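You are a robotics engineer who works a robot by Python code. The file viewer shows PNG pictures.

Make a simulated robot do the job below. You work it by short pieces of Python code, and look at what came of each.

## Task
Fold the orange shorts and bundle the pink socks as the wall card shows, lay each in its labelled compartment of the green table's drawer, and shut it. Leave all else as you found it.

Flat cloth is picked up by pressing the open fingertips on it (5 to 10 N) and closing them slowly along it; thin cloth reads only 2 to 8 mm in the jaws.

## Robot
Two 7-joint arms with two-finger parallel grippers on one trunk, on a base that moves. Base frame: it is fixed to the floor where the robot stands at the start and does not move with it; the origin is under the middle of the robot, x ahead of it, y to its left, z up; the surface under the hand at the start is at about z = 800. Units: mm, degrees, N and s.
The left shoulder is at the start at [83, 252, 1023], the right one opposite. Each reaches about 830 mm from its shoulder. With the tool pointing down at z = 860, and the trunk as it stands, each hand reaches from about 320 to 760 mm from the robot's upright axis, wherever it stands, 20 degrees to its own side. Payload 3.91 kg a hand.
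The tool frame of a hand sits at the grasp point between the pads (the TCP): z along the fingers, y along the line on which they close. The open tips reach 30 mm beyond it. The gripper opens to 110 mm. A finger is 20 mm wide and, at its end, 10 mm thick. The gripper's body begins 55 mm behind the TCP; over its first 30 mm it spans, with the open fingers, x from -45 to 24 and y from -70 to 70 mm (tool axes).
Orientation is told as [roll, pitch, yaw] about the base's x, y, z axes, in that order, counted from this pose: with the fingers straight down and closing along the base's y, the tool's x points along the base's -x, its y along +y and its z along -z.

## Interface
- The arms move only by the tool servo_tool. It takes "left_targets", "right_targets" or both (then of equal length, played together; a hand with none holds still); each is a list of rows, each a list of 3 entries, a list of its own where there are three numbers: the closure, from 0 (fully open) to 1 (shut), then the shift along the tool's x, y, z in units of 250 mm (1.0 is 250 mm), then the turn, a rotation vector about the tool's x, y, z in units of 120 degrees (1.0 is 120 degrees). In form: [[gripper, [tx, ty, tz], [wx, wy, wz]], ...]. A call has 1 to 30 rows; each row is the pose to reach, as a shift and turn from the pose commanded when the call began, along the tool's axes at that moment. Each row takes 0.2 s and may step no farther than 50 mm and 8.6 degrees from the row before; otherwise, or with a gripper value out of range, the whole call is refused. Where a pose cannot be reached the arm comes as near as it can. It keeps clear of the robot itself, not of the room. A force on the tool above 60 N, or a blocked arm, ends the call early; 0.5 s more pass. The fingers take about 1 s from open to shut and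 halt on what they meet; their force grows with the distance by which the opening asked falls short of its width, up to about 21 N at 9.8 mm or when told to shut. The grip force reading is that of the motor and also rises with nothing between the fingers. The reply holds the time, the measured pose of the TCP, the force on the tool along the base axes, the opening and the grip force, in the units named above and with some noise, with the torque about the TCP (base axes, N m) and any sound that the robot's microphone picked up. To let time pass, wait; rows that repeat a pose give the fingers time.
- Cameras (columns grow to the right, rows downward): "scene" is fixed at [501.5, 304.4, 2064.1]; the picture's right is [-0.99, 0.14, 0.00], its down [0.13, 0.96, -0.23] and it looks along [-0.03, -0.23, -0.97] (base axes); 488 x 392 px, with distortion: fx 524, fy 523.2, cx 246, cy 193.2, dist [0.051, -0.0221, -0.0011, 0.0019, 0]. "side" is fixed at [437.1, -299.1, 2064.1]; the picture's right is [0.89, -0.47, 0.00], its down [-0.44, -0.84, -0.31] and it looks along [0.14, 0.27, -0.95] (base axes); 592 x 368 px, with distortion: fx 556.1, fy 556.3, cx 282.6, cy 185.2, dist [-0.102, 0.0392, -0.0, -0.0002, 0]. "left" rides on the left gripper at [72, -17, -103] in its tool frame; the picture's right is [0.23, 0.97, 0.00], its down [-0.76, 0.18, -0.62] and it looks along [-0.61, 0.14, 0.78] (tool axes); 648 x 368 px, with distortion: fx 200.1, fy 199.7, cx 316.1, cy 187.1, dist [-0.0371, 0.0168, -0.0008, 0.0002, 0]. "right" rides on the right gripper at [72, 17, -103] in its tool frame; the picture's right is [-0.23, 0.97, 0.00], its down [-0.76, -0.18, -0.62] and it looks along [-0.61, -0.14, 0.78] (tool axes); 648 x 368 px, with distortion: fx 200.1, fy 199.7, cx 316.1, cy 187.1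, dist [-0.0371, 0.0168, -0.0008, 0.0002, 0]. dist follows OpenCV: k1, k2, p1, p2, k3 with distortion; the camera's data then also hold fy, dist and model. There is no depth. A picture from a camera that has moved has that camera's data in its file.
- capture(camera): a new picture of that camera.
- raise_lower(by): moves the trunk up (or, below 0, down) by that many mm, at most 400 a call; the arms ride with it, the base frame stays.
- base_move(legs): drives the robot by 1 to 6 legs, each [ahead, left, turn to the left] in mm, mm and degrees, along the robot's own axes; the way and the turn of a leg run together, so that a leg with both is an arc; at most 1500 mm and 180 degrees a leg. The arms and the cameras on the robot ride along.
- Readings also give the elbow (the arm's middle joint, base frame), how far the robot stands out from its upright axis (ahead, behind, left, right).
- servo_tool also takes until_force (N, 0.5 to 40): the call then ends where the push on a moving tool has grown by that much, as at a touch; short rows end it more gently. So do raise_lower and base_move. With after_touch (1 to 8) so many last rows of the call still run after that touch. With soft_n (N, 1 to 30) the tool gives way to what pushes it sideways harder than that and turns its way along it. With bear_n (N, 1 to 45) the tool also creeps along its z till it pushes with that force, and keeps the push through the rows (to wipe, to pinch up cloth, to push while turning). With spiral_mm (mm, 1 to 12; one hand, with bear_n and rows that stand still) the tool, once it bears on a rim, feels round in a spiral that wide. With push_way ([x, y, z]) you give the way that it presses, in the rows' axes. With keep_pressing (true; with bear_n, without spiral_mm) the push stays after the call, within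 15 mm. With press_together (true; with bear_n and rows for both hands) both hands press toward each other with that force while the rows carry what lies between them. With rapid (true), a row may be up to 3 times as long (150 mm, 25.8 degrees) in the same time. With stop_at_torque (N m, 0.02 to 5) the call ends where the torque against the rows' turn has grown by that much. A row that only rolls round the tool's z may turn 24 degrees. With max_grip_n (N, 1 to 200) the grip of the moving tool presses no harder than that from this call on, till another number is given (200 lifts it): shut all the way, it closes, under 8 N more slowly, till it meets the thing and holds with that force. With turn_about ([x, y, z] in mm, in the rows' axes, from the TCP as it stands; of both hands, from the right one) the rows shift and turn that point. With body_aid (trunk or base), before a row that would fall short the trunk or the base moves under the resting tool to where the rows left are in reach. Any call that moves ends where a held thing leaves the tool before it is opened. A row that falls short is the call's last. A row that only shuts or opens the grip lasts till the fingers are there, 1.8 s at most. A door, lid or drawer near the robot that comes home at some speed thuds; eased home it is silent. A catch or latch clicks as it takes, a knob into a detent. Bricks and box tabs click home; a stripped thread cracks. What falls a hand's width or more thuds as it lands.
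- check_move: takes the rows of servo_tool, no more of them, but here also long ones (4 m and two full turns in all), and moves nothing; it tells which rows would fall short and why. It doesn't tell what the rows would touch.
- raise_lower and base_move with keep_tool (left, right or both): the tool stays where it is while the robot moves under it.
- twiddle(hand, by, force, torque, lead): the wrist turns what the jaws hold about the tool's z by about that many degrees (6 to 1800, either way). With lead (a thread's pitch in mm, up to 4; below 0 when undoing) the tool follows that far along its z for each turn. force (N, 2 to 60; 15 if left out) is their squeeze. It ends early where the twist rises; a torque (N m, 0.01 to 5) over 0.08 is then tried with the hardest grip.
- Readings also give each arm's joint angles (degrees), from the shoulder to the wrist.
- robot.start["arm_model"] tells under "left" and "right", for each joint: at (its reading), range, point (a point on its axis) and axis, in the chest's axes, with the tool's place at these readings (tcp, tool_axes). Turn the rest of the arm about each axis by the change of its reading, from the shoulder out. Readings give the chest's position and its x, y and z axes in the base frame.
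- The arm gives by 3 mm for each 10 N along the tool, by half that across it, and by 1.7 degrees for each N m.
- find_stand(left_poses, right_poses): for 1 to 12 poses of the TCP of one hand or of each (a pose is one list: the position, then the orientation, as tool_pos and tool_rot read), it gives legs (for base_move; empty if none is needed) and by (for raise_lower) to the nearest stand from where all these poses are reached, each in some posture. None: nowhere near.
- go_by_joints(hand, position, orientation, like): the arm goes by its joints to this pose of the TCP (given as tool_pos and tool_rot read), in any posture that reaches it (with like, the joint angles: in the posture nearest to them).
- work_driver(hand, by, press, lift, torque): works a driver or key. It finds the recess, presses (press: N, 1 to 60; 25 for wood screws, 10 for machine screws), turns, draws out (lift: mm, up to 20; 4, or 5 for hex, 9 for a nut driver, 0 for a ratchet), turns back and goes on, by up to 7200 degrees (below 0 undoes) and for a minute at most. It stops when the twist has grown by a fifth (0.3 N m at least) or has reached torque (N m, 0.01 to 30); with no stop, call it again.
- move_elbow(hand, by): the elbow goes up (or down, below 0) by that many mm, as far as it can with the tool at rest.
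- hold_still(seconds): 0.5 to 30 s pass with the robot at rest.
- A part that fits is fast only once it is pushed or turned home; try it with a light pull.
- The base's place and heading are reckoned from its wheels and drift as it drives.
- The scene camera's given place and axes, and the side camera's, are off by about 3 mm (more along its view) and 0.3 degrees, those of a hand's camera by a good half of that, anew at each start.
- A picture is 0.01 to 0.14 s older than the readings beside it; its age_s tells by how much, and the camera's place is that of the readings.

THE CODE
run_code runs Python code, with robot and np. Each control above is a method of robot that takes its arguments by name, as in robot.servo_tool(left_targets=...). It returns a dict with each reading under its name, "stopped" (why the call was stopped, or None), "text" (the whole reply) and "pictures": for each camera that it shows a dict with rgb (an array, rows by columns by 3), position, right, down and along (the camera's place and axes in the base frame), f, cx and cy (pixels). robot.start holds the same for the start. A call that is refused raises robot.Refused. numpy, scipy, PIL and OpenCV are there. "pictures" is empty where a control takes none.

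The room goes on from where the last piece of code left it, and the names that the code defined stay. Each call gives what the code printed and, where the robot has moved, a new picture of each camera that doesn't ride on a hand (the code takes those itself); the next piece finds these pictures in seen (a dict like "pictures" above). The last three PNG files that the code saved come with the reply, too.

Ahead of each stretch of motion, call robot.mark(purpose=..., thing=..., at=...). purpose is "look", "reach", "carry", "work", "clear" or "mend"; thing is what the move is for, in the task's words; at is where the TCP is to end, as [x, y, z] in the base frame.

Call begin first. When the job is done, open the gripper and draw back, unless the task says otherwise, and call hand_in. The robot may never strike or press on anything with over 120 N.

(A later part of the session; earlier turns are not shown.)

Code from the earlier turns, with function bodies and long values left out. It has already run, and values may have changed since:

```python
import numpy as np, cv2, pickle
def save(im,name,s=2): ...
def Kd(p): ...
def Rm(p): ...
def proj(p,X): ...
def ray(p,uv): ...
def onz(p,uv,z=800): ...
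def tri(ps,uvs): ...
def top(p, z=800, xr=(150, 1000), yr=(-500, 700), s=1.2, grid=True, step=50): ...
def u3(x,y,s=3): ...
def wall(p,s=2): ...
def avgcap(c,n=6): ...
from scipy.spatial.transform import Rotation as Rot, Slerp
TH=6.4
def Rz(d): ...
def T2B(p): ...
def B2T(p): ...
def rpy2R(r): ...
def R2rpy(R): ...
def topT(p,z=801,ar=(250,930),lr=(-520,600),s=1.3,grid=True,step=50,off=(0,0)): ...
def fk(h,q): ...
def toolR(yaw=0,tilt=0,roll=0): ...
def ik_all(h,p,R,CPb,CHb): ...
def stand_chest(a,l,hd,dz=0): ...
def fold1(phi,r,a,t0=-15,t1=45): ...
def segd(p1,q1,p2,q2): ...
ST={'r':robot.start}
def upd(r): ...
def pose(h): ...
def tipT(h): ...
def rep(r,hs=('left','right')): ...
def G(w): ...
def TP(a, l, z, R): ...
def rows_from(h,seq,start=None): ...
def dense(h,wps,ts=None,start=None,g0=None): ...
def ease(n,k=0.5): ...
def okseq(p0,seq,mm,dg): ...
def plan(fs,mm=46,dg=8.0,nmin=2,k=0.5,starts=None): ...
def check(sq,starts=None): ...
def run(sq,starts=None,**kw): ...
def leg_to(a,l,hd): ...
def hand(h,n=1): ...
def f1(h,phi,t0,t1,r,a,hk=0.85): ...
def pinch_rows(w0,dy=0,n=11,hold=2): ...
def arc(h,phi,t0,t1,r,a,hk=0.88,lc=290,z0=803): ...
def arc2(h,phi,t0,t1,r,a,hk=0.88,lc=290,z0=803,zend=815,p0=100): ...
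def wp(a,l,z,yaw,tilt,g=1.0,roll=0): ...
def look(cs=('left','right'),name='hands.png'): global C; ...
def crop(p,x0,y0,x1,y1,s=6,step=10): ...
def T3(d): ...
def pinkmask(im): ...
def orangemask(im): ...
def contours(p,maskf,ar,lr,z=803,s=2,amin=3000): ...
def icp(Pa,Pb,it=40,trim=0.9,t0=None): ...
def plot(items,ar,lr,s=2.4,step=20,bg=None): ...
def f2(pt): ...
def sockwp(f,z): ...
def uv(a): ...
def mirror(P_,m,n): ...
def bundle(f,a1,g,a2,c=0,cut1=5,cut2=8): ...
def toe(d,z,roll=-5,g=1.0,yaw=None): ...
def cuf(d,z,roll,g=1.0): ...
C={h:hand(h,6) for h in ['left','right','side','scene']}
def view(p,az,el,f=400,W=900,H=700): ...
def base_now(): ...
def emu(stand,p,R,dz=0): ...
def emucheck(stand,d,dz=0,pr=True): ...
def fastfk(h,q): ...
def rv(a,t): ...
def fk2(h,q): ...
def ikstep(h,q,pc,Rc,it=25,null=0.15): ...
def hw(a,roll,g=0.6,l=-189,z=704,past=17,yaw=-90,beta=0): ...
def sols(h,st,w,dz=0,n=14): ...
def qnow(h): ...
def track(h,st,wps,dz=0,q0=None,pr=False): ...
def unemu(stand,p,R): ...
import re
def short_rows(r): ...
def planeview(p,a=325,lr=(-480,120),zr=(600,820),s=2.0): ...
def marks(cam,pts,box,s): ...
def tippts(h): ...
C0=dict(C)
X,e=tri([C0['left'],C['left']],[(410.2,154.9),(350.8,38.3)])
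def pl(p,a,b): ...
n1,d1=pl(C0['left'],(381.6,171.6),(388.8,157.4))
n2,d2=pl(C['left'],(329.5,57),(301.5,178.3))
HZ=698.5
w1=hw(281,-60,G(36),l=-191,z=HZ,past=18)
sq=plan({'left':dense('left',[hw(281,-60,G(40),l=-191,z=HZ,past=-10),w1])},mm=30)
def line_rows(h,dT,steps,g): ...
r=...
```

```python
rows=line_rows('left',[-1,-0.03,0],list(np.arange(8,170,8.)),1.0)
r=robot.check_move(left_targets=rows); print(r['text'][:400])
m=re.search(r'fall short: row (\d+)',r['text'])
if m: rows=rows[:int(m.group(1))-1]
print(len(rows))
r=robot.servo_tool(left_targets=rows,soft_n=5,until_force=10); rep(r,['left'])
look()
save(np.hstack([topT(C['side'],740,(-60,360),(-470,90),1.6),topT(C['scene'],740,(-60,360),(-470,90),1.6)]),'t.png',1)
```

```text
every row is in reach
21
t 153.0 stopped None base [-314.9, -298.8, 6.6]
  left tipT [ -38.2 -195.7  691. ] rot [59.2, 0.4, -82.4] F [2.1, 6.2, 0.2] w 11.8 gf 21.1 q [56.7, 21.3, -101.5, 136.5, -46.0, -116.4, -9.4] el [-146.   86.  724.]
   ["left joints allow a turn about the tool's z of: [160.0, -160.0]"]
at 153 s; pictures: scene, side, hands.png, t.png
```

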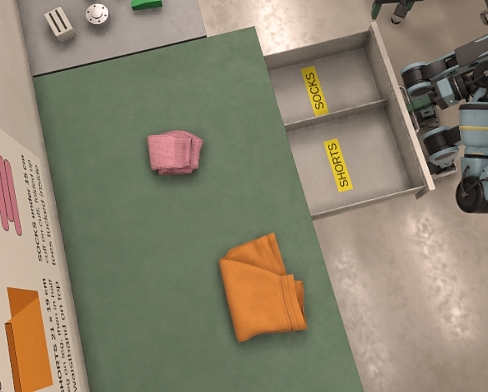

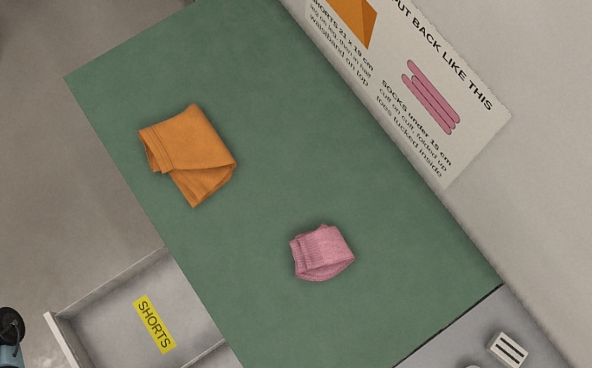

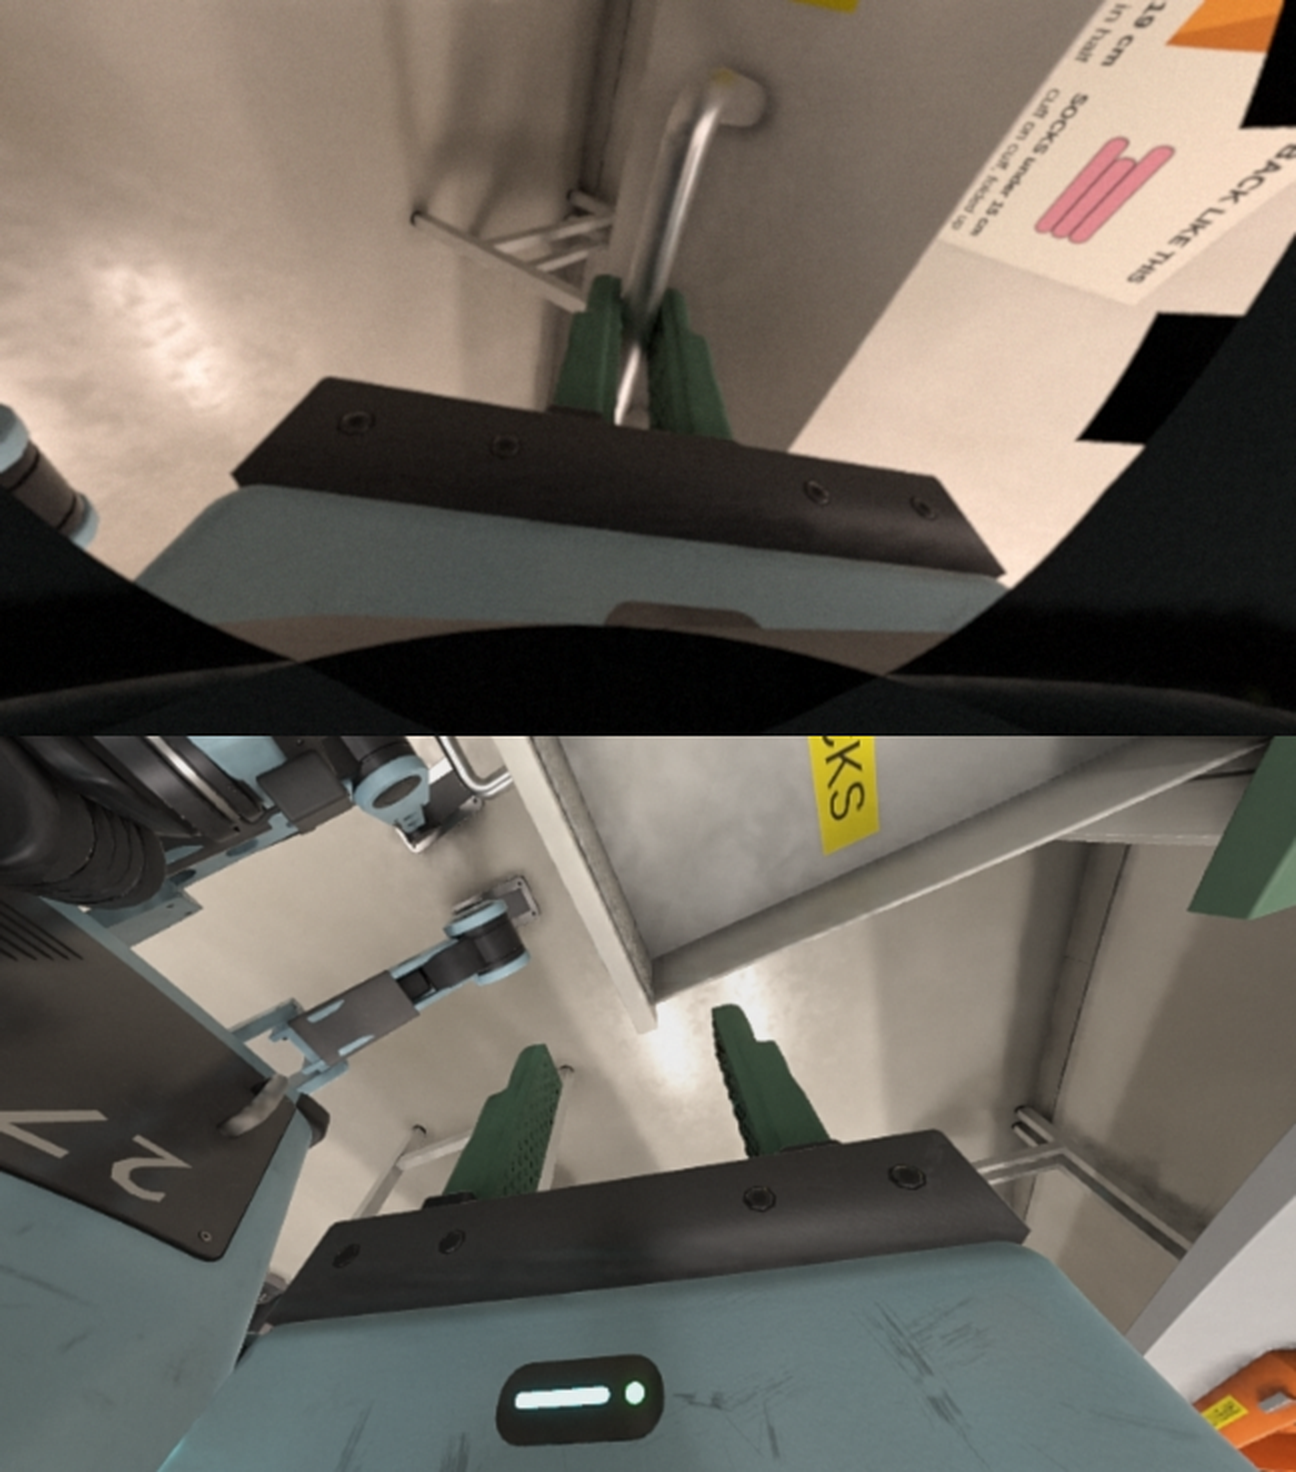

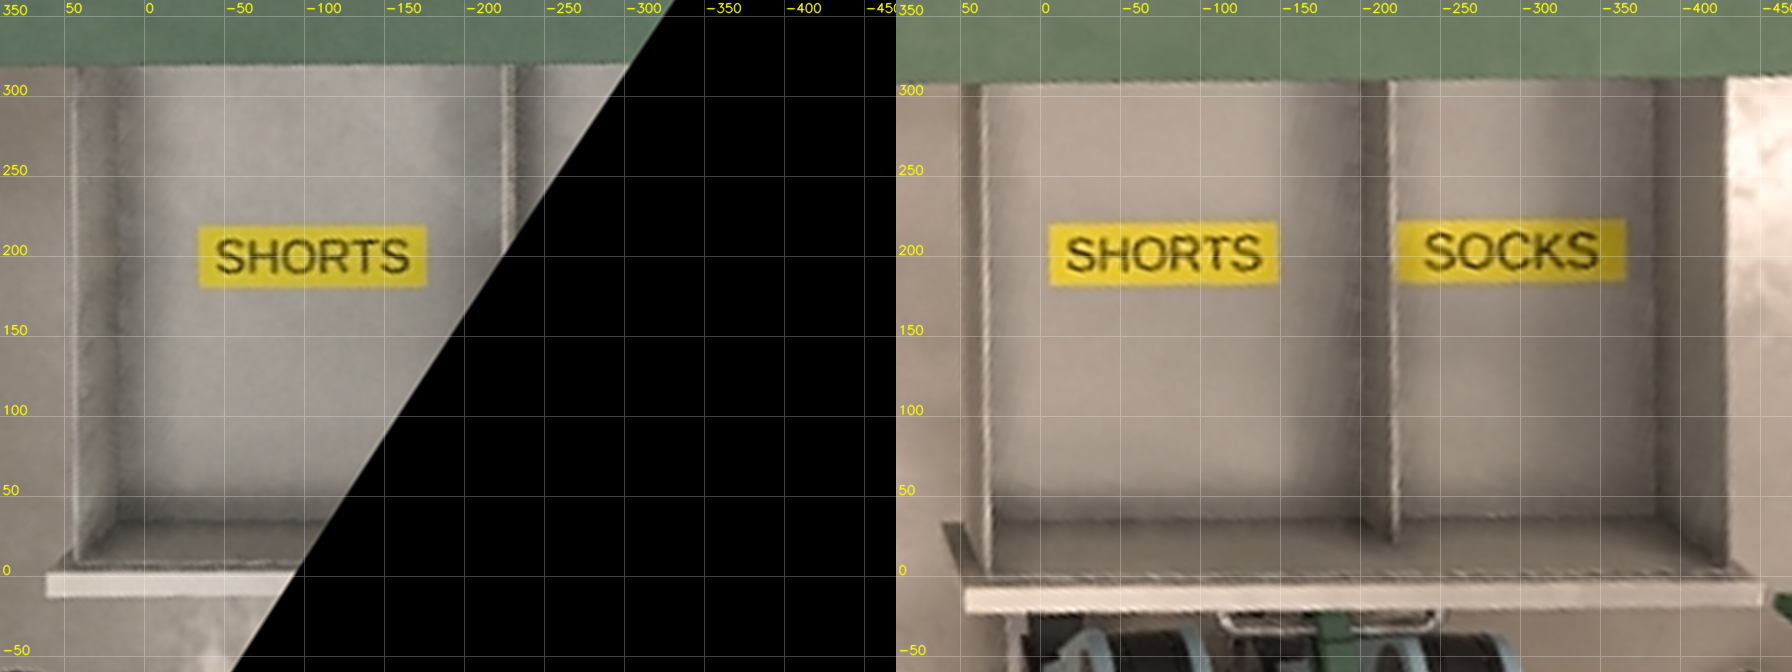

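```python
p,R=pose('left'); t=tipT('left'); bar=t-18*B2T(R[:,2]); print('bar',bar)
def cand(name,wps):
    f_=dense('left',wps); seq=[f_(u) for u in np.linspace(0.04,1,25)]
    print(name,short_rows(robot.check_move(left_targets=rows_from('left',seq))))
a,l,z=bar
up=wp(60,-60,900,-90,0,G(70))
cand('retract',[hw(a,-59,G(30),l,z,past=5),hw(a,-59,G(30),l,z,past=-10)])
cand('retract+up',[hw(a,-59,G(30),l,z,past=-8),hw(a,-45,G(30),l,z+70,past=-8)])
cand('roll',[hw(a,-45,G(26),l,z,past=8),hw(a,-35,G(26),l,z,past=-10),hw(a,-30,G(26),l,z+80,past=-10)])
cand('beta-',[hw(a,-52,G(26),l,z,past=8,beta=-8),hw(a,-45,G(26),l,z,past=-10,beta=-15),hw(a,-35,G(26),l,z+80,past=-10,beta=-15)])
cand('beta+',[hw(a,-52,G(26),l,z,past=8,beta=8),hw(a,-45,G(26),l,z,past=-10,beta=15),hw(a,-35,G(26),l,z+80,past=-10,beta=15)])
save(np.hstack([crop(C['scene'],255,10,445,230,4),crop(C['side'],35,148,245,368,4)]),'c.png',1)
save(np.vstack([crop(C0['left'],0,120,150,330,4),crop(C0['right'],30,100,180,310,4)]),'c2.png',1)
save(crop(C['right'],0,0,648,200,3),'c3.png',1)
```

```text
bar [ -53.68592742 -196.13224414  700.25563536]
retract ('20, 21, 22, 23, 24, 25 ', "row 20: the arm would meet the robot's body; short by 3.0 mm and 0.0 degrees; the last pose is in reach with t")
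retract+up ('5, 6, 7, 8, 9, 10, 11, 12, 13, 14, 15, 16, 17, 18, 19, 20, 21, 22, 23, 24, 25 ', "row 5: the arm would meet the robot's body; short by 4.0 mm and 0.0 degrees; the last pose is in reach with th")
roll ('12, 13, 14, 15, 16, 17, 18, 19, 20, 21, 22, 23, 24, 25 ', 'row 12: joint 4 at its end (1 is at the shoulder); short by 3.0 mm and 1.0 degrees; the last pose is in reach ')
beta- ('9, 10, 11, 12, 13, 14, 15, 16, 17, 18, 19, 20, 21, 22, 23, 24, 25 ', 'row 9: joint 4 at its end (1 is at the shoulder); short by 4.0 mm and 2.0 degrees; the last pose is in reach w')
beta+ ('14, 15, 16, 17, 18, 19, 20, 21, 22, 23, 24, 25 ', "row 14: the arm would meet the robot's body; short by 5.0 mm and 3.0 degrees; the last pose is in reach with t")
at 153 s; pictures: scene, side, c.png, c2.png, c3.png
```

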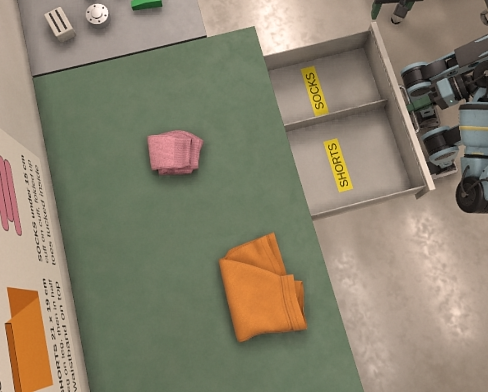

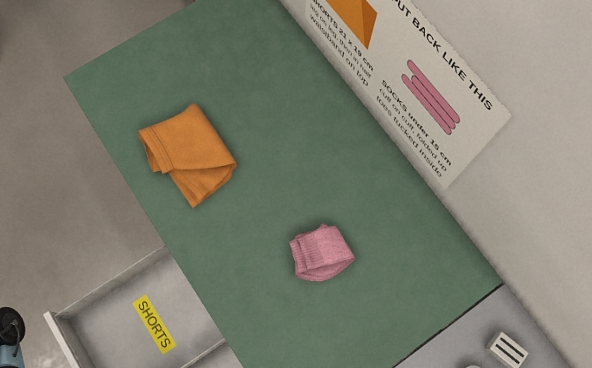

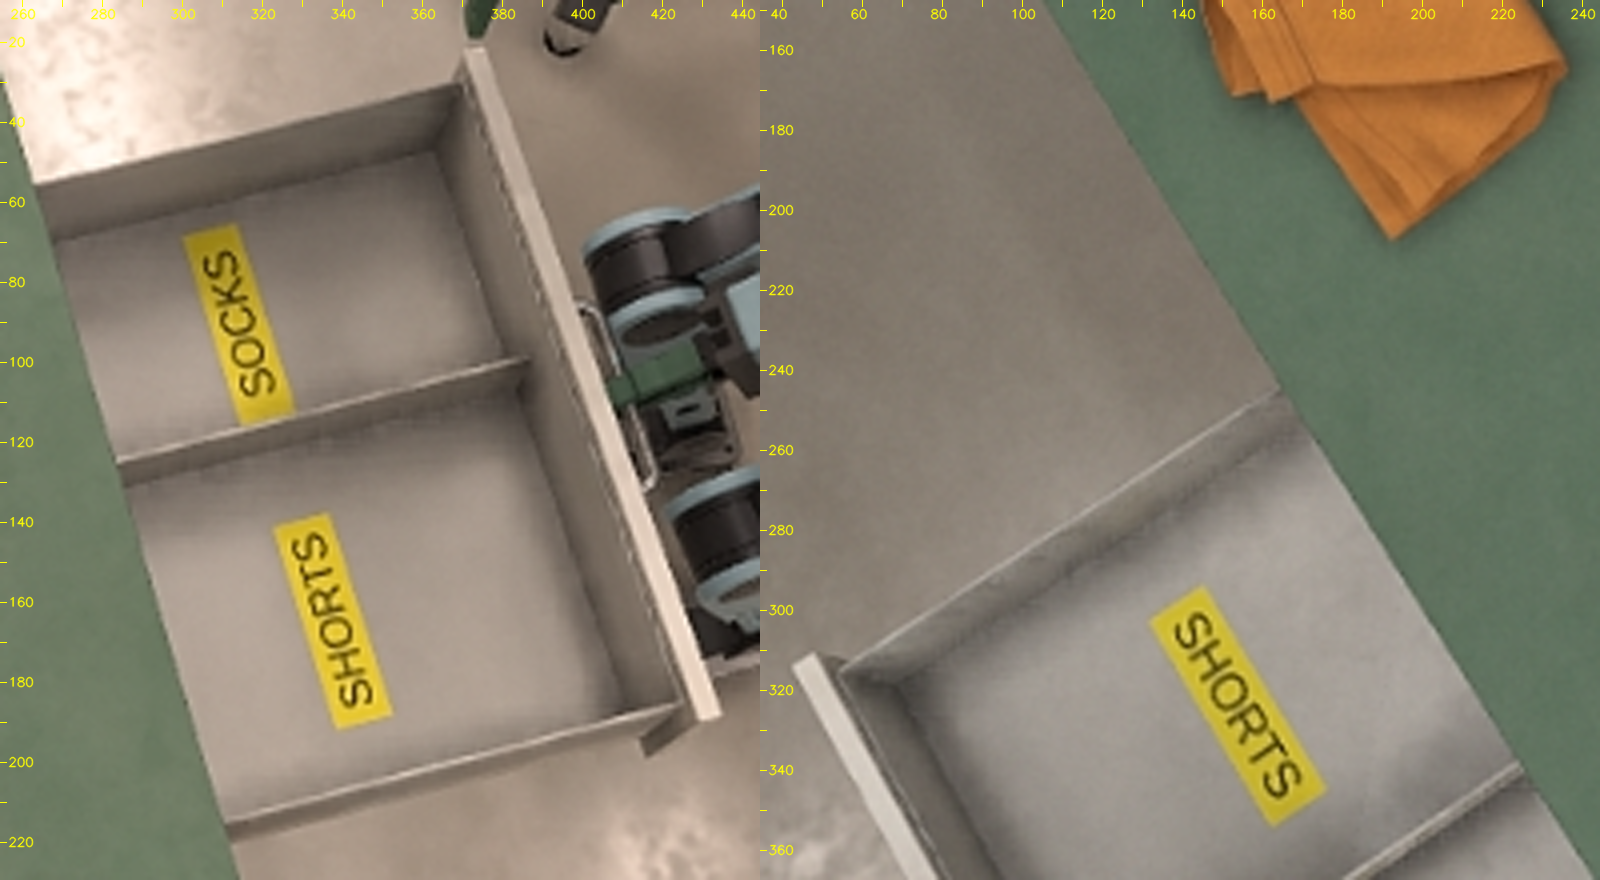

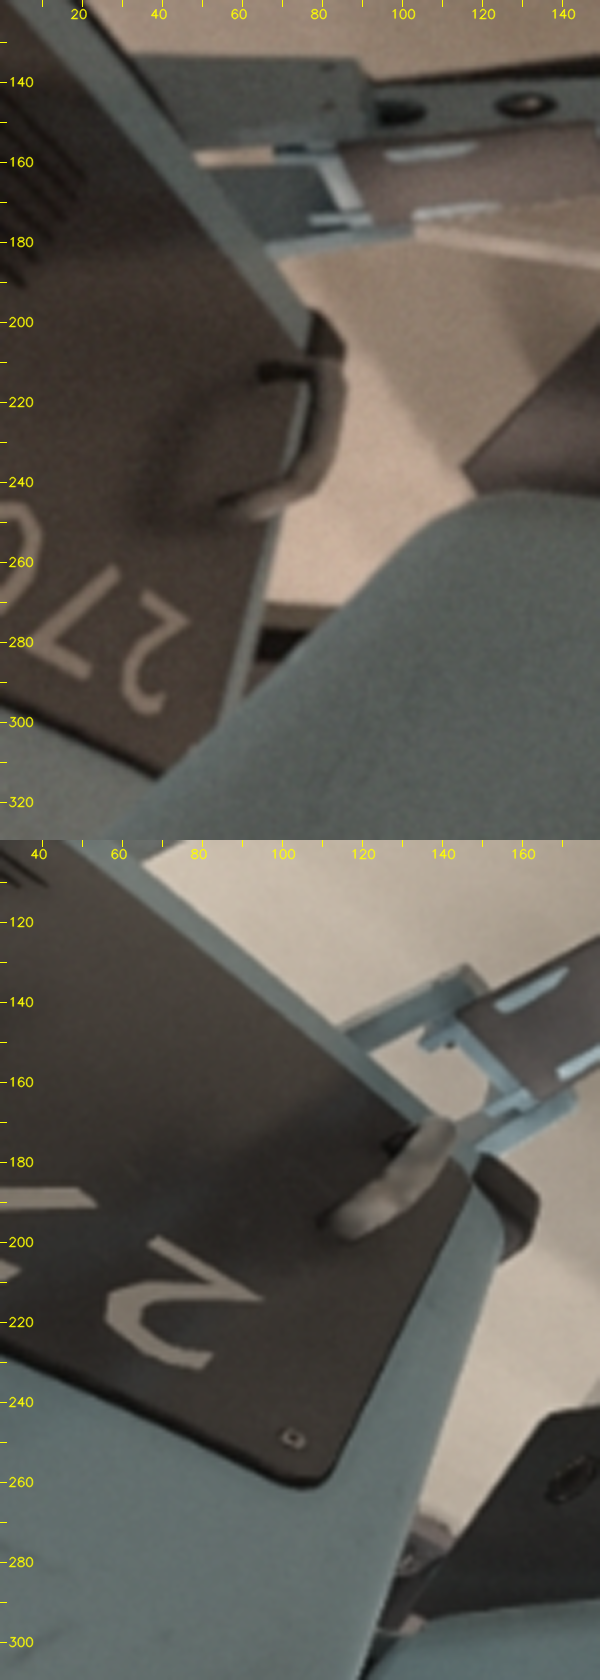

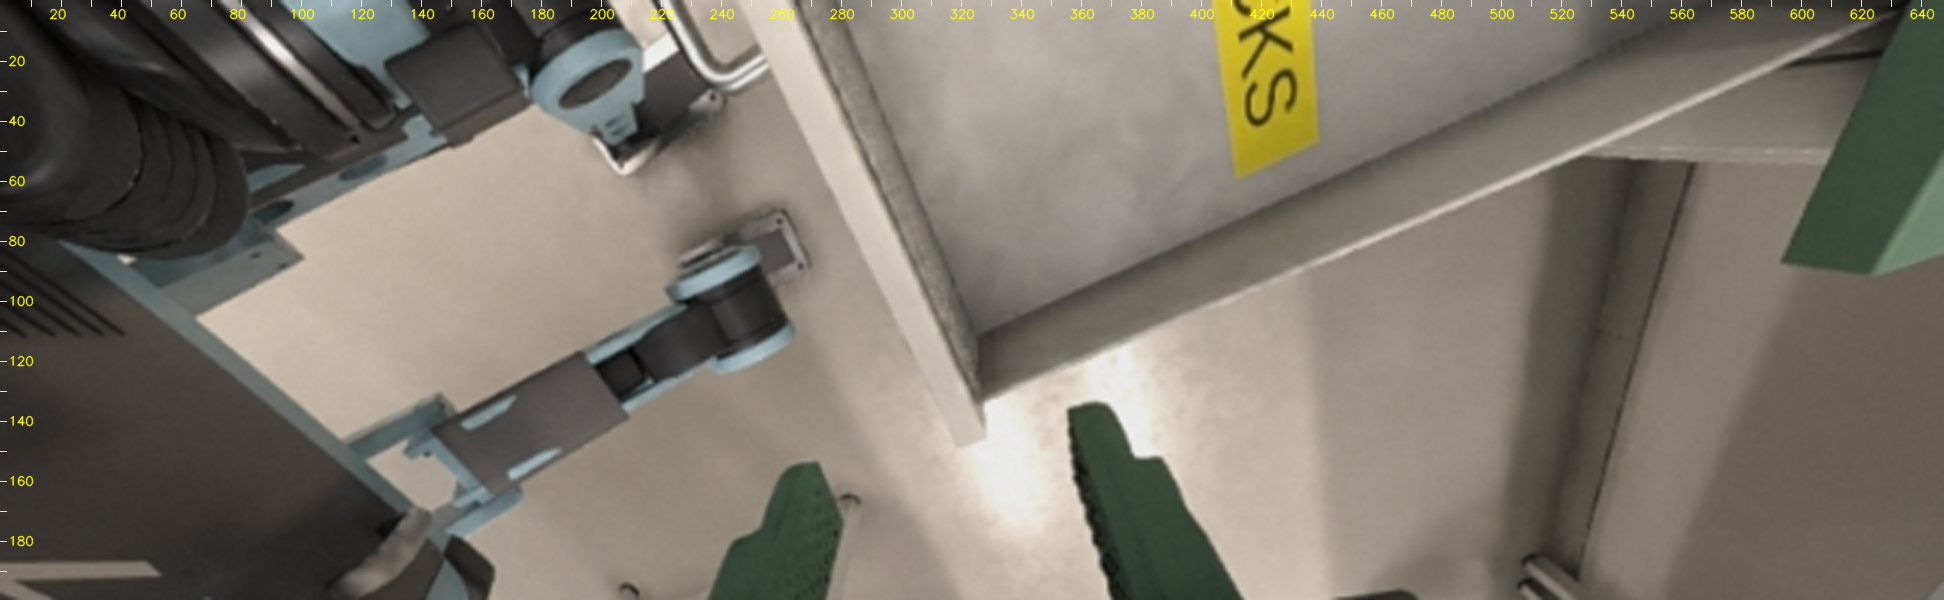

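```python
def sc(x,y): return (255+x/4-.5,10+y/4-.5)
def sd(x,y): return (35+(x-760)/4-.5,148+y/4-.5)
def rr(x,y): return (x/3-.5,y/3-.5)
print('label',T3({'scene':sc(392,715),'side':sd(1150,620)}),T3({'scene':sc(336,729),'side':sd(1203,587)}),T3({'scene':sc(329,513),'side':sd(1274,825)}),T3({'scene':sc(273,527),'side':sd(1326,790)}))
print('front top left',T3({'scene':sc(720,714),'side':sd(793,665)}),T3({'scene':sc(701,719),'side':sd(813,654)}))
print('left wall top front',T3({'scene':sc(676,705),'side':sd(843,668)}))
print('socks label',T3({'scene':sc(238,224),'right':rr(1237,179)}),T3({'scene':sc(183,237),'right':rr(1319,142)}))
print('right floor corner',T3({'scene':sc(436,150),'right':rr(981,336)}),'wall top',T3({'scene':sc(458,83),'right':rr(985,400)}),'front',T3({'scene':sc(484,47),'right':rr(958,447)}))
n1,d1=pl(C['scene'],sc(117,462),sc(527,359)); n2,d2=pl(C['side'],sd(1350,874),sd(1519,766))
for a in (50,200,300): print('divider top',np.round(B2T(np.linalg.solve(np.array([n1,n2,T2B([1,0,0])]),[d1,d2,a])),1))
n1,d1=pl(C['scene'],sc(227,824),sc(676,705)); n2,d2=pl(C['side'],sd(843,668),sd(1277,391))
for a in (50,200,300): print('left wall top',np.round(B2T(np.linalg.solve(np.array([n1,n2,T2B([1,0,0])]),[d1,d2,a])),1))
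b,h=base_now()
for nm,u1,u2 in [('chest plate corner',(76,200),(146.5,182)),('grab top post',(56,245),(113,195)),('grab low post',(66,212),(129,175)),('grab low corner',(82,213),(140,172)),('2 tail',(35,268),(68,200)),('bumper',(85,208),(163,190))]:
    X,e=tri([C0['left'],C0['right']],[u1,u2]); print(nm,np.round(Rz(-h)@(X-b)),e)
```

```text
label (array([168.5, -18.5, 676.6]), [[-1.0, 0.1], [-1.0, 0.3]]) (array([206.8, -18.9, 674. ]), [[-0.8, 0.1], [-0.8, 0.3]]) (array([ 169.8, -167.5,  679.6]), [[-1.2, 0.1], [-1.3, 0.5]]) (array([ 208.2, -167.6,  678. ]), [[-0.6, 0.0], [-0.6, 0.2]])
front top left (array([ -3. ,  50.9, 777.4]), [[-1.2, 0.1], [-1.2, 0.3]]) (array([  8.9,  50.7, 775.4]), [[-1.3, 0.1], [-1.3, 0.4]])
left wall top front (array([ 17.3,  36.6, 765.8]), [[-1.3, 0.1], [-1.4, 0.4]])
socks label (array([ 164.1, -399.5,  665.6]), [[0.0, 0.1], [0.1, 0.1]]) (array([ 205. , -399.7,  664.6]), [[0.1, 0.2], [0.2, 0.3]])
right floor corner (array([  10.3, -420.9,  667.4]), [[-0.5, -0.5], [-0.9, -0.7]]) wall top (array([   6.7, -431. ,  738.5]), [[-0.1, -0.3], [-0.3, -0.5]]) front (array([ -13.8, -445.4,  751. ]), [[0.0, 0.0], [0.0, 0.0]])
divider top [  50.  -220.   741.9]
divider top [ 200.  -222.8  730.8]
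divider top [ 300.  -224.7  723.4]
left wall top [ 50.   36.9 761.2]
left wall top [200.   38.1 755.7]
left wall top [300.   38.9 752. ]
chest plate corner [ -33. -135.  703.] [array([-3. ,  0.7]), array([ 2.2, -1.3])]
grab top post [  67. -100.  832.] [array([-1.4,  0.5]), array([ 1.2, -0.7])]
grab low post [ 23. -98. 763.] [array([-0.3,  0.1]), array([ 0.3, -0.1])]
grab low corner [  43. -102.  759.] [array([-1.4,  0.4]), array([ 1.2, -0.6])]
2 tail [103. -73. 884.] [array([-2.3,  1. ]), array([ 2.4, -1.3])]
bumper [ -32. -168.  696.] [array([-1.2,  0.3]), array([ 0.9, -0.5])]
at 153 s; pictures: none, as the robot has not moved
```

```python
a,l,z=bar
P=(-112,-55,0)
bnow=(*B2T(base_now()[0])[:2],base_now()[1]-TH); print(bnow)
def at_stand(stand,w):  # waypoint meant for 'stand', expressed where the robot stands now
    p,R=emu(stand,w[0],w[1]); return p,R,w[2]
rdyL=at_stand(P,wp(548,194,885,-90,0,G(84),roll=8))
rdyR=at_stand(P,wp(592,-190,895,-13,-16,0.0))
print(B2T(rdyL[0]),B2T(rdyR[0]))
cands={
 'A':[hw(a,-57,G(26),l-4,z,past=16),hw(a,-48,G(26),l-22,z,past=10),hw(a,-35,G(26),l-38,z,past=2),hw(a,-22,G(26),l-40,z,past=-16),wp(-45,l-40,785,-90,0,G(30),roll=-10),wp(40,l-5,835,-90,0,G(45),roll=-3),rdyL],
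 'B':[hw(a,-57,G(26),l-4,z,past=16),hw(a,-48,G(26),l-15,z,past=12,beta=4),hw(a,-35,G(26),l-25,z,past=4,beta=6),hw(a,-22,G(26),l-25,z,past=-16,beta=6),wp(-45,l-25,785,-90,4,G(30),roll=-10),wp(40,l,835,-90,0,G(45),roll=-3),rdyL]}
for k_,wps in cands.items():
    sq=plan({'left':dense('left',wps,ts=[0,1.5,3,4.6,6.4,8.6,11,18]),'right':dense('right',[rdyR])})
    print(k_); check(sq)
```

```text
(np.float64(-346.2444346869218), np.float64(-261.8362874934143), 0.1999999999999993)
[317.05753976 -10.51940041 914.70804206] [ 350.15888656 -392.54603517  923.83785088]
A
check 25 rows: left hand would fall short: row 9, 10, 11, 12, 13, 14, 15, 16, 17, 18, 19, 20, 21, 22, 23, 24, 25 (row 9: the arm would meet the robot's body; short by 4.0 mm and 3.0 degrees; another posture of the arm reaches the last pose; with body_aid the robot looks for a place from which the rows are in reach)
B
check 24 rows: left hand would fall short: row 9, 10, 11, 12, 13, 14, 15, 16, 17, 18, 19, 20, 21, 22, 23, 24 (row 9: the arm would meet the robot's body; short by 13.0 mm and 7.0 degrees; another posture of the arm reaches the last pose; with body_aid the robot looks for a place from which the rows are in reach)
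at 153 s; pictures: scene, side
```

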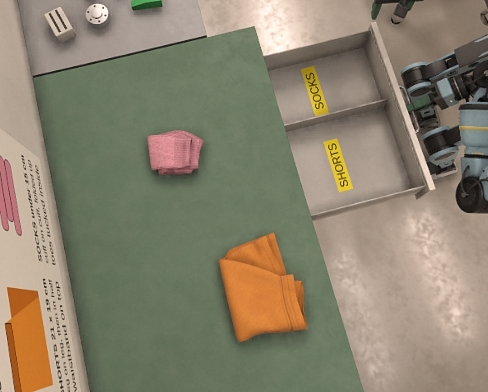

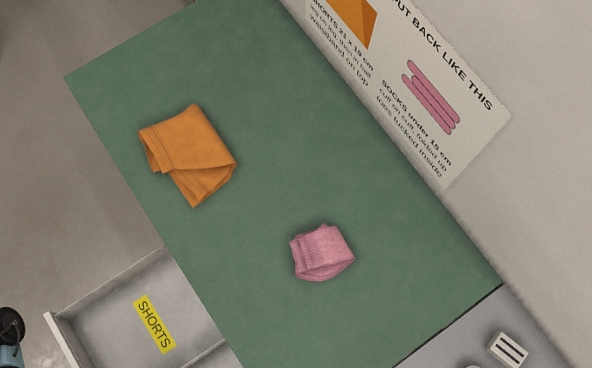

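```python
rel=hw(a,-59,G(42),l,z,past=0)
print(short_rows(robot.check_move(left_targets=rows_from('left',[hw(a,-59,G(42),l,z,past=x) for x in (14,9,4,0)]))))
for back in (-385,-400,-420):
  S=(back,-55,0)
  t0=B2T(unemu(S,rel[0],rel[1])[0]+30*rel[1][:,2]); 
  for nm,path in {'p1':[(-70,t0[1]-10,712,-55),(-45,t0[1]-10,765,-42),(0,t0[1]-5,805,-28),(120,t0[1]+60,860,-8)],
                  'p2':[(-65,t0[1]-20,705,-58),(-40,t0[1]-40,760,-50),(20,t0[1]-40,800,-40),(140,t0[1]+30,850,-15)],
                  'p3':[(-65,t0[1]-15,705,-50),(-45,t0[1]-30,760,-30),(0,t0[1]-30,800,-15),(140,t0[1]+40,860,0)]}.items():
    wps=[rel]+[at_stand(S,wp(x,y,z_,-90,0,G(42),roll=ro)) for x,y,z_,ro in path]+[rdyL]
    f_=dense('left',wps); seq=[f_(u) for u in np.linspace(0.034,1,30)]
    print(back,np.round(t0),nm,short_rows(robot.check_move(left_targets=rows_from('left',seq))))
```

```text
every row is in reach
-385 [-92.  10. 700.] p1 ('5, 6, 7, 8, 9, 10, 11, 12, 13, 14, 15, 16, 17, 18, 19, 20, 21, 22, 23, 24, 25, 26, 27, 28, 29, 30 ', 'row 5: joint 4, 6 at its end (1 is at the shoulder); short by 10.0 mm and 2.0 degrees; another posture of the ')
-385 [-92.  10. 700.] p2 ('10, 11, 12, 13, 14, 15, 16, 17, 18, 19, 20, 21, 22, 23, 24, 25, 26, 27, 28, 29, 30 ', "row 10: the arm would meet the robot's body; short by 16.0 mm and 2.0 degrees; another posture of the arm reac")
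-385 [-92.  10. 700.] p3 ('8, 9, 10, 11, 12, 13, 14, 15, 16, 17, 18, 19, 20, 21, 22, 23, 24, 25, 26, 27, 28, 29, 30 ', "row 8: the arm would meet the robot's body; short by 11.0 mm and 3.0 degrees; another posture of the arm reach")
-400 [-107.   10.  700.] p1 ('7, 8, 9, 10, 11, 12, 13, 14, 15, 16, 17, 18, 19, 20, 21, 22, 23, 24, 25, 26, 27, 28, 29, 30 ', 'row 7: joint 4, 6 at its end (1 is at the shoulder); short by 17.0 mm and 3.0 degrees; another posture of the ')
-400 [-107.   10.  700.] p2 ('11, 12, 13, 14, 15, 16, 17, 18, 19, 20, 21, 22, 23, 24, 25, 26, 27, 28, 29, 30 ', "row 11: the arm would meet the robot's body; short by 18.0 mm and 2.0 degrees; another posture of the arm reac")
-400 [-107.   10.  700.] p3 ('8, 9, 10, 11, 12, 13, 14, 15, 16, 17, 18, 19, 20, 21, 22, 23, 24, 25, 26, 27, 28, 29, 30 ', "row 8: the arm would meet the robot's body; short by 8.0 mm and 2.0 degrees; another posture of the arm reache")
-420 [-127.   10.  700.] p1 ('10, 11, 12, 13, 14, 15, 16, 17, 18, 19, 20, 21, 22, 23, 24, 25, 26, 27, 28, 29, 30 ', "row 10: the arm would meet the robot's body; short by 14.0 mm and 3.0 degrees; another posture of the arm reac")
-420 [-127.   10.  700.] p2 ('12, 13, 14, 15, 16, 17, 18, 19, 20, 21, 22, 23, 24, 25, 26, 27, 28, 29, 30 ', "row 12: the arm would meet the robot's body; short by 14.0 mm and 2.0 degrees; another posture of the arm reac")
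-420 [-127.   10.  700.] p3 ('9, 10, 11, 12, 13, 14, 15, 16, 17, 18, 19, 20, 21, 22, 23, 24, 25, 26, 27, 28, 29, 30 ', "row 9: the arm would meet the robot's body; short by 13.0 mm and 3.0 degrees; another posture of the arm reach")
at 153 s; pictures: scene, side
```

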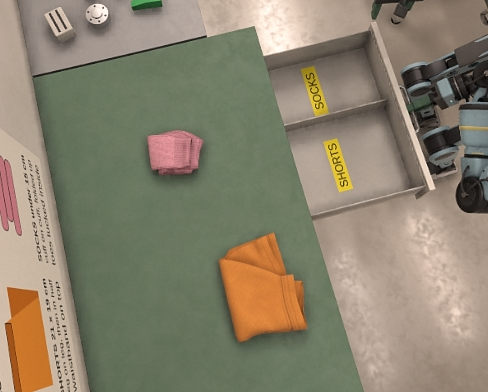

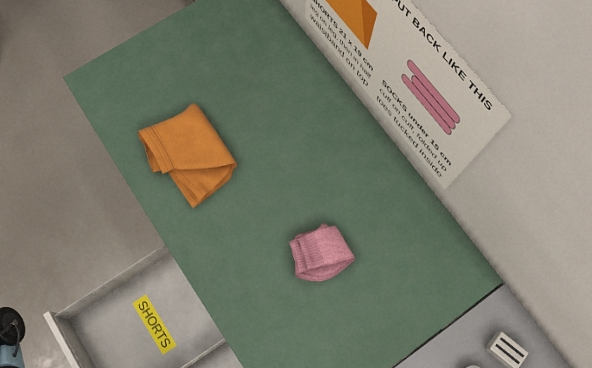

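```python
def chest_now():
    r=ST['r']; return np.array(r['chest position']),np.array(r['chest axes']).T
c,Rc=chest_now()
def fkT(h,q,c=c,Rc=Rc):
    p,R,pts,_=fk2(h,np.array(q,float)); Rb=Rc@R; return B2T(c+Rc@p+30*Rb[:,2]),Rb,B2T(c+Rc@pts[3]),B2T(c+Rc@pts[5])
q0=qnow('left'); print(fkT('left',q0)[0],tipT('left'))
qr,ep,er,_=ikstep('left',[135,49,-84,115,102,-99,-23],Rc.T@(rdyL[0]-c),Rc.T@rdyL[1],60,0.02); print(np.round(qr),ep,er)
for u in np.linspace(0,1,11):
    t_,Rb,el,wr=fkT('left',q0+(qr-q0)*u); print(round(u,1),np.round(t_),np.round(B2T(Rb[:,2]),2),np.round(B2T(Rb[:,1]),2),np.round(el),np.round(wr))
# swivel scan at present pose
def swivel(h,p,R,q):
    pc=Rc.T@(p-c); RR=Rc.T@R; out=[]
    for k in range(60):
        _,_,pts,axs=fk2(h,q); pp=fk2(h,q)[0]
        J=np.vstack([np.cross(axs,pp-pts).T/300,axs.T]); n=np.linalg.svd(J)[2][-1]
        if k==0: n*=np.sign(n[0])
        elif n@nprev<0: n=-n
        nprev=n; q=q+4*n
        for it in range(3):
            pp,Rr,pts,axs=fk2(h,q); e=np.r_[(pc-pp)/300,Rot.from_matrix(RR@Rr.T).as_rotvec()]
            J=np.vstack([np.cross(axs,pp-pts).T/300,axs.T]); q=q+np.degrees(np.linalg.pinv(J)@e)
        if k%5==0: print(np.round(q),np.round(B2T(c+Rc@pts[3])))
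swivel('left',*pose('left'),q0)
```

```text
[ -38.32303538 -195.80313288  691.33998538] [ -38.22938772 -195.74411699  691.0390884 ]
[ 133.   23.  -93.   48.   99. -103.  -64.] 2.308990589380062e-13 3.0200481229695175e-14
0.0 [ -38. -196.  691.] [ 0.86  0.02 -0.51] [0.51 0.01 0.86] [-145.   86.  724.] [-227. -201.  804.]
0.1 [   5. -188.  647.] [ 0.82  0.11 -0.55] [ 0.56 -0.26  0.78] [-106.   86.  742.] [-176. -213.  769.]
0.2 [  55. -163.  615.] [ 0.77  0.25 -0.59] [ 0.63 -0.44  0.64] [-70.  87. 766.] [-114. -218.  745.]
0.3 [ 107. -126.  599.] [ 0.68  0.4  -0.61] [ 0.72 -0.52  0.46] [-37.  88. 794.] [ -42. -215.  734.]
0.4 [155. -84. 601.] [ 0.55  0.55 -0.63] [ 0.82 -0.5   0.28] [ -9.  89. 826.] [  34. -205.  740.]
0.5 [196. -45. 619.] [ 0.39  0.65 -0.66] [ 0.9  -0.41  0.12] [ 15.  89. 862.] [ 111. -187.  764.]
0.6 [228. -13. 650.] [ 0.2   0.68 -0.7 ] [ 0.96 -0.29 -0.  ] [ 34.  90. 901.] [ 183. -163.  805.]
0.7 [253.   6. 692.] [ 0.03  0.63 -0.78] [ 0.98 -0.16 -0.09] [ 48.  91. 941.] [ 246. -132.  863.]
0.8 [274.  11. 744.] [-0.1   0.49 -0.87] [ 0.99 -0.06 -0.15] [ 56.  91. 984.] [296. -96. 934.]
0.9 [294.   5. 807.] [-0.16  0.27 -0.95] [ 0.99 -0.01 -0.17] [  58.   92. 1027.] [ 329.  -55. 1016.]
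1.0 [313. -11. 885.] [-0.14 -0.   -0.99] [ 0.99  0.   -0.14] [  55.   93. 1069.] [ 344.  -10. 1103.]
[  59.   21. -103.  137.  -44. -118.   -8.] [-134.   84.  727.]
[  69.   18. -112.  137.  -36. -125.    2.] [-85.  68. 749.]
[  78.   14. -119.  137.  -26. -130.   13.] [-44.  46. 774.]
[  86.    9. -125.  137.  -15. -134.   25.] [-11.  20. 802.]
[  93.    4. -130.  137.   -3. -135.   38.] [ 13.  -9. 831.]
[  99.   -2. -134.  137.    9. -135.   51.] [ 30. -40. 862.]
[ 105.   -8. -138.  137.   20. -132.   63.] [ 40. -76. 895.]
[ 112.  -16. -142.  137.   31. -128.   76.] [  42. -116.  930.]
[ 119.  -25. -145.  137.   41. -121.   87.] [  31. -161.  968.]
[ 126.  -34. -147.  137.   49. -112.   97.] [   6. -208. 1005.]
[ 135.  -45. -147.  137.   56. -102.  105.] [ -33. -252. 1038.]
[ 145.  -55. -146.  137.   61.  -91.  112.] [ -84. -288. 1062.]
at 153 s; pictures: none, as the robot has not moved
```

```python
P=(-112,5,0)
rdyL=at_stand(P,wp(548,194,885,-90,0,G(84),roll=8))
rdyR=at_stand(P,wp(592,-190,895,-13,-16,0.0))
S=(-360,80,0)
t0=B2T(unemu(S,rel[0],rel[1])[0]+30*rel[1][:,2]); print(t0, B2T(unemu(S,*rdyL[:2])[0]),B2T(unemu(S,*rdyR[:2])[0]))
paths={'p1':[(30,t0[1],700,-56),(130,t0[1]+20,720,-45),(220,t0[1]+80,810,-22)],
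       'p2':[(60,t0[1],695,-57),(170,t0[1]+20,730,-45),(245,t0[1]+90,830,-18)],
       'p3':[(20,t0[1],690,-52),(120,t0[1]+20,720,-35),(220,t0[1]+90,815,-12)]}
for nm,path in paths.items():
    wps=[rel]+[at_stand(S,wp(x,y,z_,-90,0,G(42+10*i),roll=ro)) for i,(x,y,z_,ro) in enumerate(path)]+[rdyL]
    f_=dense('left',wps); seq=[f_(u) for u in np.linspace(0.034,1,30)]
    print(nm,short_rows(robot.check_move(left_targets=rows_from('left',seq))))
```

```text
[-67.21376852 144.77218546 700.25563536] [304.17519303 269.         914.70804206] [ 335.94281635 -113.13985259  923.83785088]
p1 every row is in reach
p2 every row is in reach
p3 every row is in reach
at 153 s; pictures: scene, side
```

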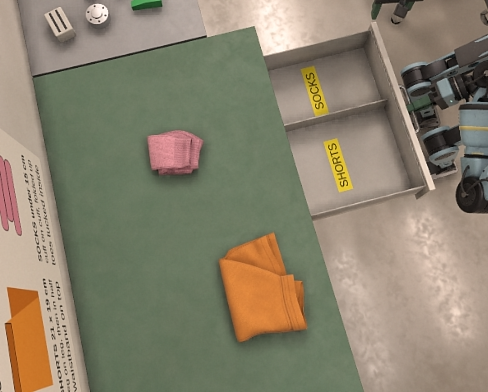

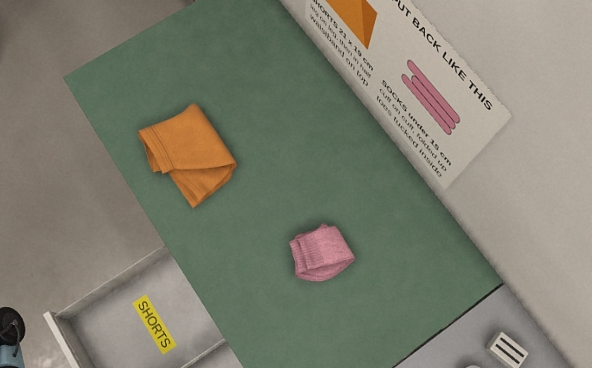

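```python
robot.mark(purpose='clear',thing="green table's drawer handle",at=[float(v) for v in rel[0]])
sq={'left':[hw(a,-59,G(w_),l,z,past=x) for w_,x in ((24,18),(36,15),(42,8),(42,2),(42,0))]}
r=run(sq)
if r['stopped'] is None and r['left_gripper_width']>36:
    robot.mark(purpose='reach',thing='orange shorts',at=[float(v) for v in wp(548,194,885,-90,0)[0]])
    r=robot.base_move(legs=[leg_to(-362,80,0)]); rep(r)
look()
```

```text
t 154.7 stopped None base [-314.9, -298.8, 6.6]
  left tipT [ -55.3 -198.1  700.4] rot [59.0, 0.0, -84.2] F [0.6, -0.2, -0.1] w 41.8 gf 0.0 q [47.9, 22.2, -97.4, 138.9, -53.0, -111.5, -16.8] el [-190.   90.  711.]
   ["left joints allow a turn about the tool's z of: [150.0, -70.0]"]
t 158.4 stopped None base [-365.2, 46.2, 6.5]
  left tipT [-68.4 149.9 700.6] rot [59.1, -0.1, -84.3] F [0.3, 0.0, -0.5] w 41.8 gf 0.0 q [48.0, 22.2, -97.3, 138.9, -53.1, -111.4, -16.8] el [-203.  438.  711.]
  right tipT [ -3.5 -30.  899.5] rot [-0.1, 0.3, -93.7] F [-0.3, 0.4, 0.2] w 60.0 gf 0.0 q [137.3, 36.7, -83.0, 131.9, -72.4, 93.6, 16.6] el [   3. -338. 1089.]
at 158 s; pictures: scene, side, hands.png
```

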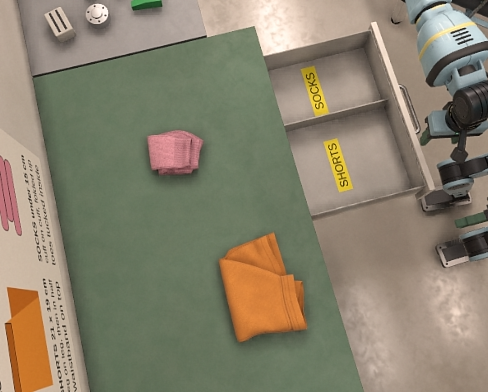

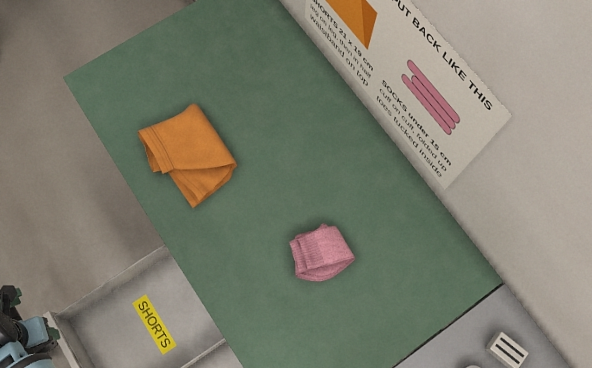

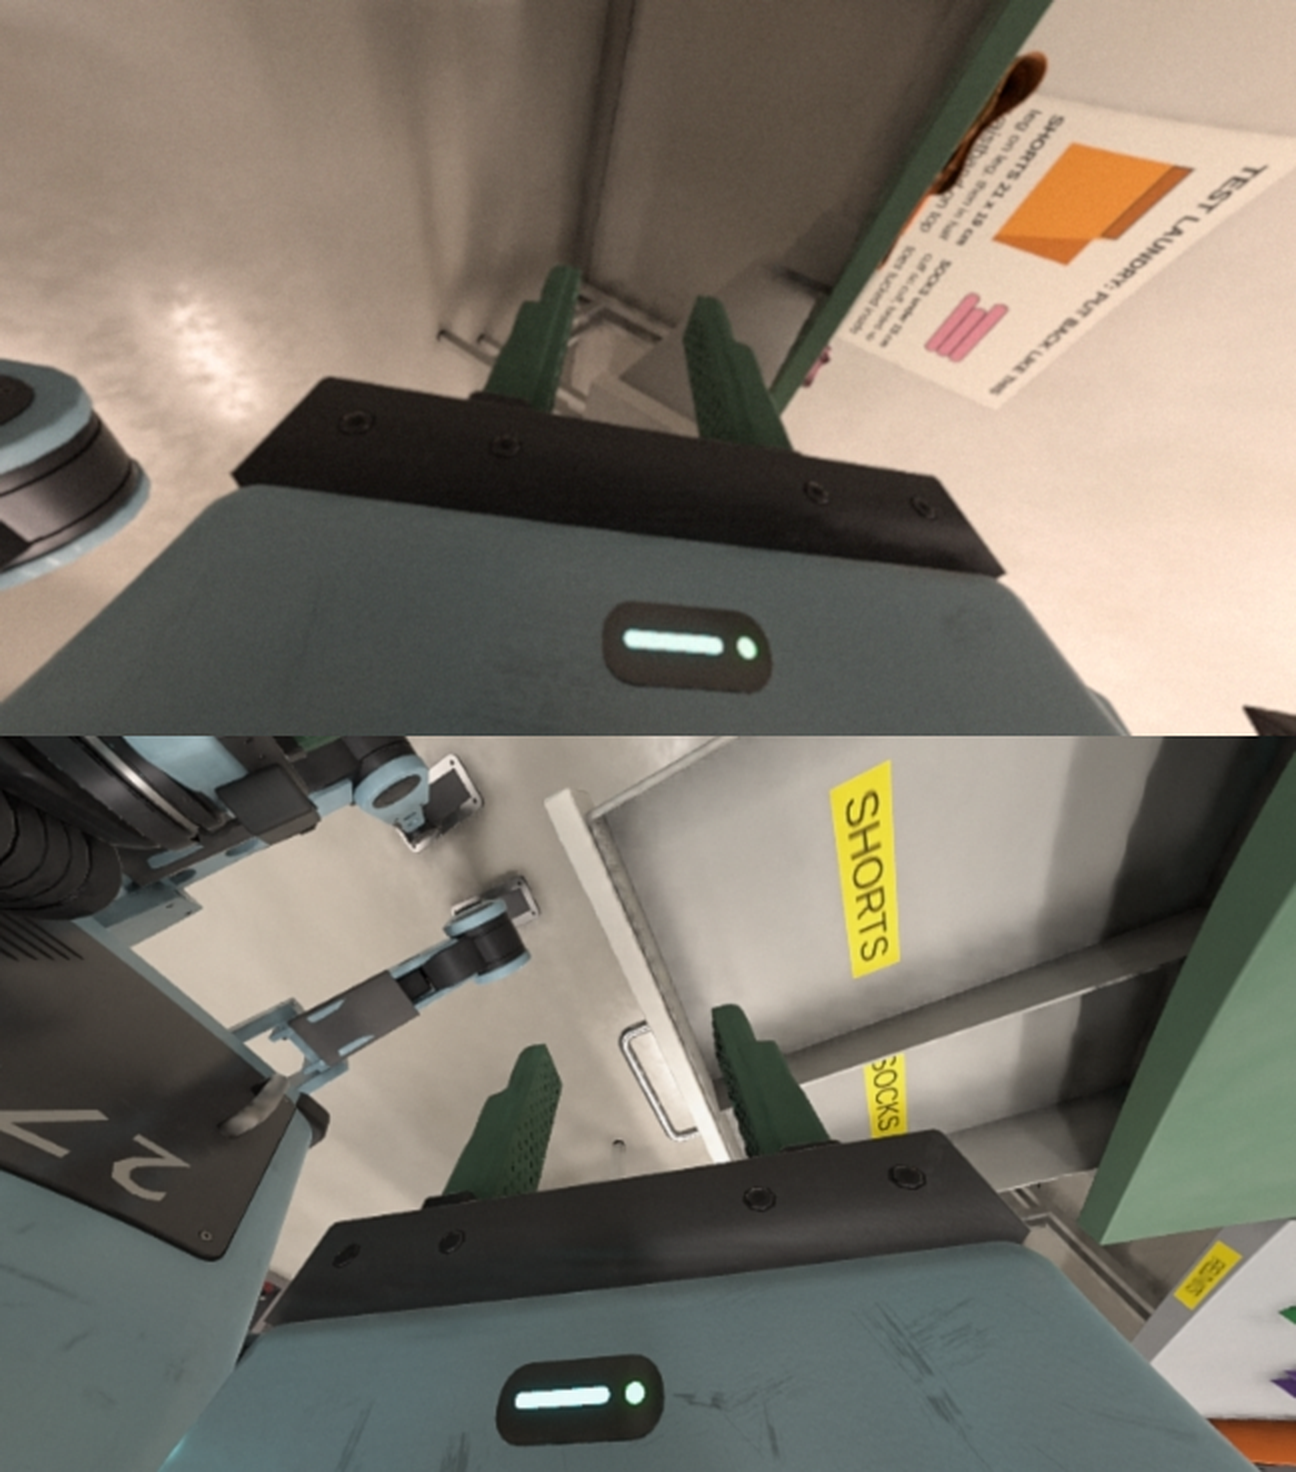

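```python
P=(-118,5,0)
rdyL=at_stand(P,wp(548,194,890,-90,0,G(84),roll=8))
rdyR=at_stand(P,wp(590,-190,900,-10,-16,0.0))
t0=tipT('left')
path=[(30,t0[1],700,-56),(130,t0[1]+20,725,-44),(215,t0[1]+75,815,-20)]
sq=plan({'left':dense('left',[wp(x,y,z_,-90,0,G(45+10*i),roll=ro) for i,(x,y,z_,ro) in enumerate(path)]+[rdyL]),'right':dense('right',[rdyR])})
r=check(sq)
if 'short' not in r['text']:
    r=run(sq)
    if r['stopped'] is None and np.linalg.norm(pose('left')[0]-rdyL[0])<8 and np.linalg.norm(pose('right')[0]-rdyR[0])<8:
        r=robot.base_move(legs=[leg_to(*P)],until_force=8) if False else robot.base_move(legs=[leg_to(*P)]); rep(r)
look()
```

```text
check 16 rows: every row is in reach
t 162.1 stopped None base [-365.3, 46.5, 6.5]
  left tipT [307.6 277.1 889.8] rot [-8.1, -0.1, -83.5] F [-0.4, -0.3, -0.1] w 84.5 gf 0.1 q [122.3, 10.5, -58.4, 40.0, 67.7, -115.0, -63.9] el [  58.  377. 1026.]
  right tipT [ 350.5 -106.4  899.4] rot [-0.1, -15.7, -3.7] F [0.0, 0.2, 0.2] w 109.6 gf 0.0 q [132.6, 23.7, -88.6, 63.3, -97.5, 87.5, -130.3] el [  40. -269. 1069.]
   ["left joints allow a turn about the tool's z of: [110.0, -230.0]", "right joints allow a turn about the tool's z of: [300.0, -40.0]"]
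t 164.5 stopped None base [-120.6, -4.4, 6.6]
  left tipT [547.5 198.3 890.1] rot [-8.0, -0.1, -83.3] F [-0.1, -0.1, 0.0] w 84.5 gf 0.0 q [122.3, 10.6, -58.4, 40.1, 67.6, -115.0, -63.8] el [ 297.  297. 1026.]
  right tipT [ 591.2 -185.8  899.7] rot [-0.1, -16.0, -3.0] F [0.0, 0.2, 0.3] w 109.6 gf 0.1 q [132.6, 23.9, -88.5, 63.7, -97.6, 87.3, -130.5] el [ 280. -350. 1068.]
at 164 s; pictures: scene, side, hands.png
```

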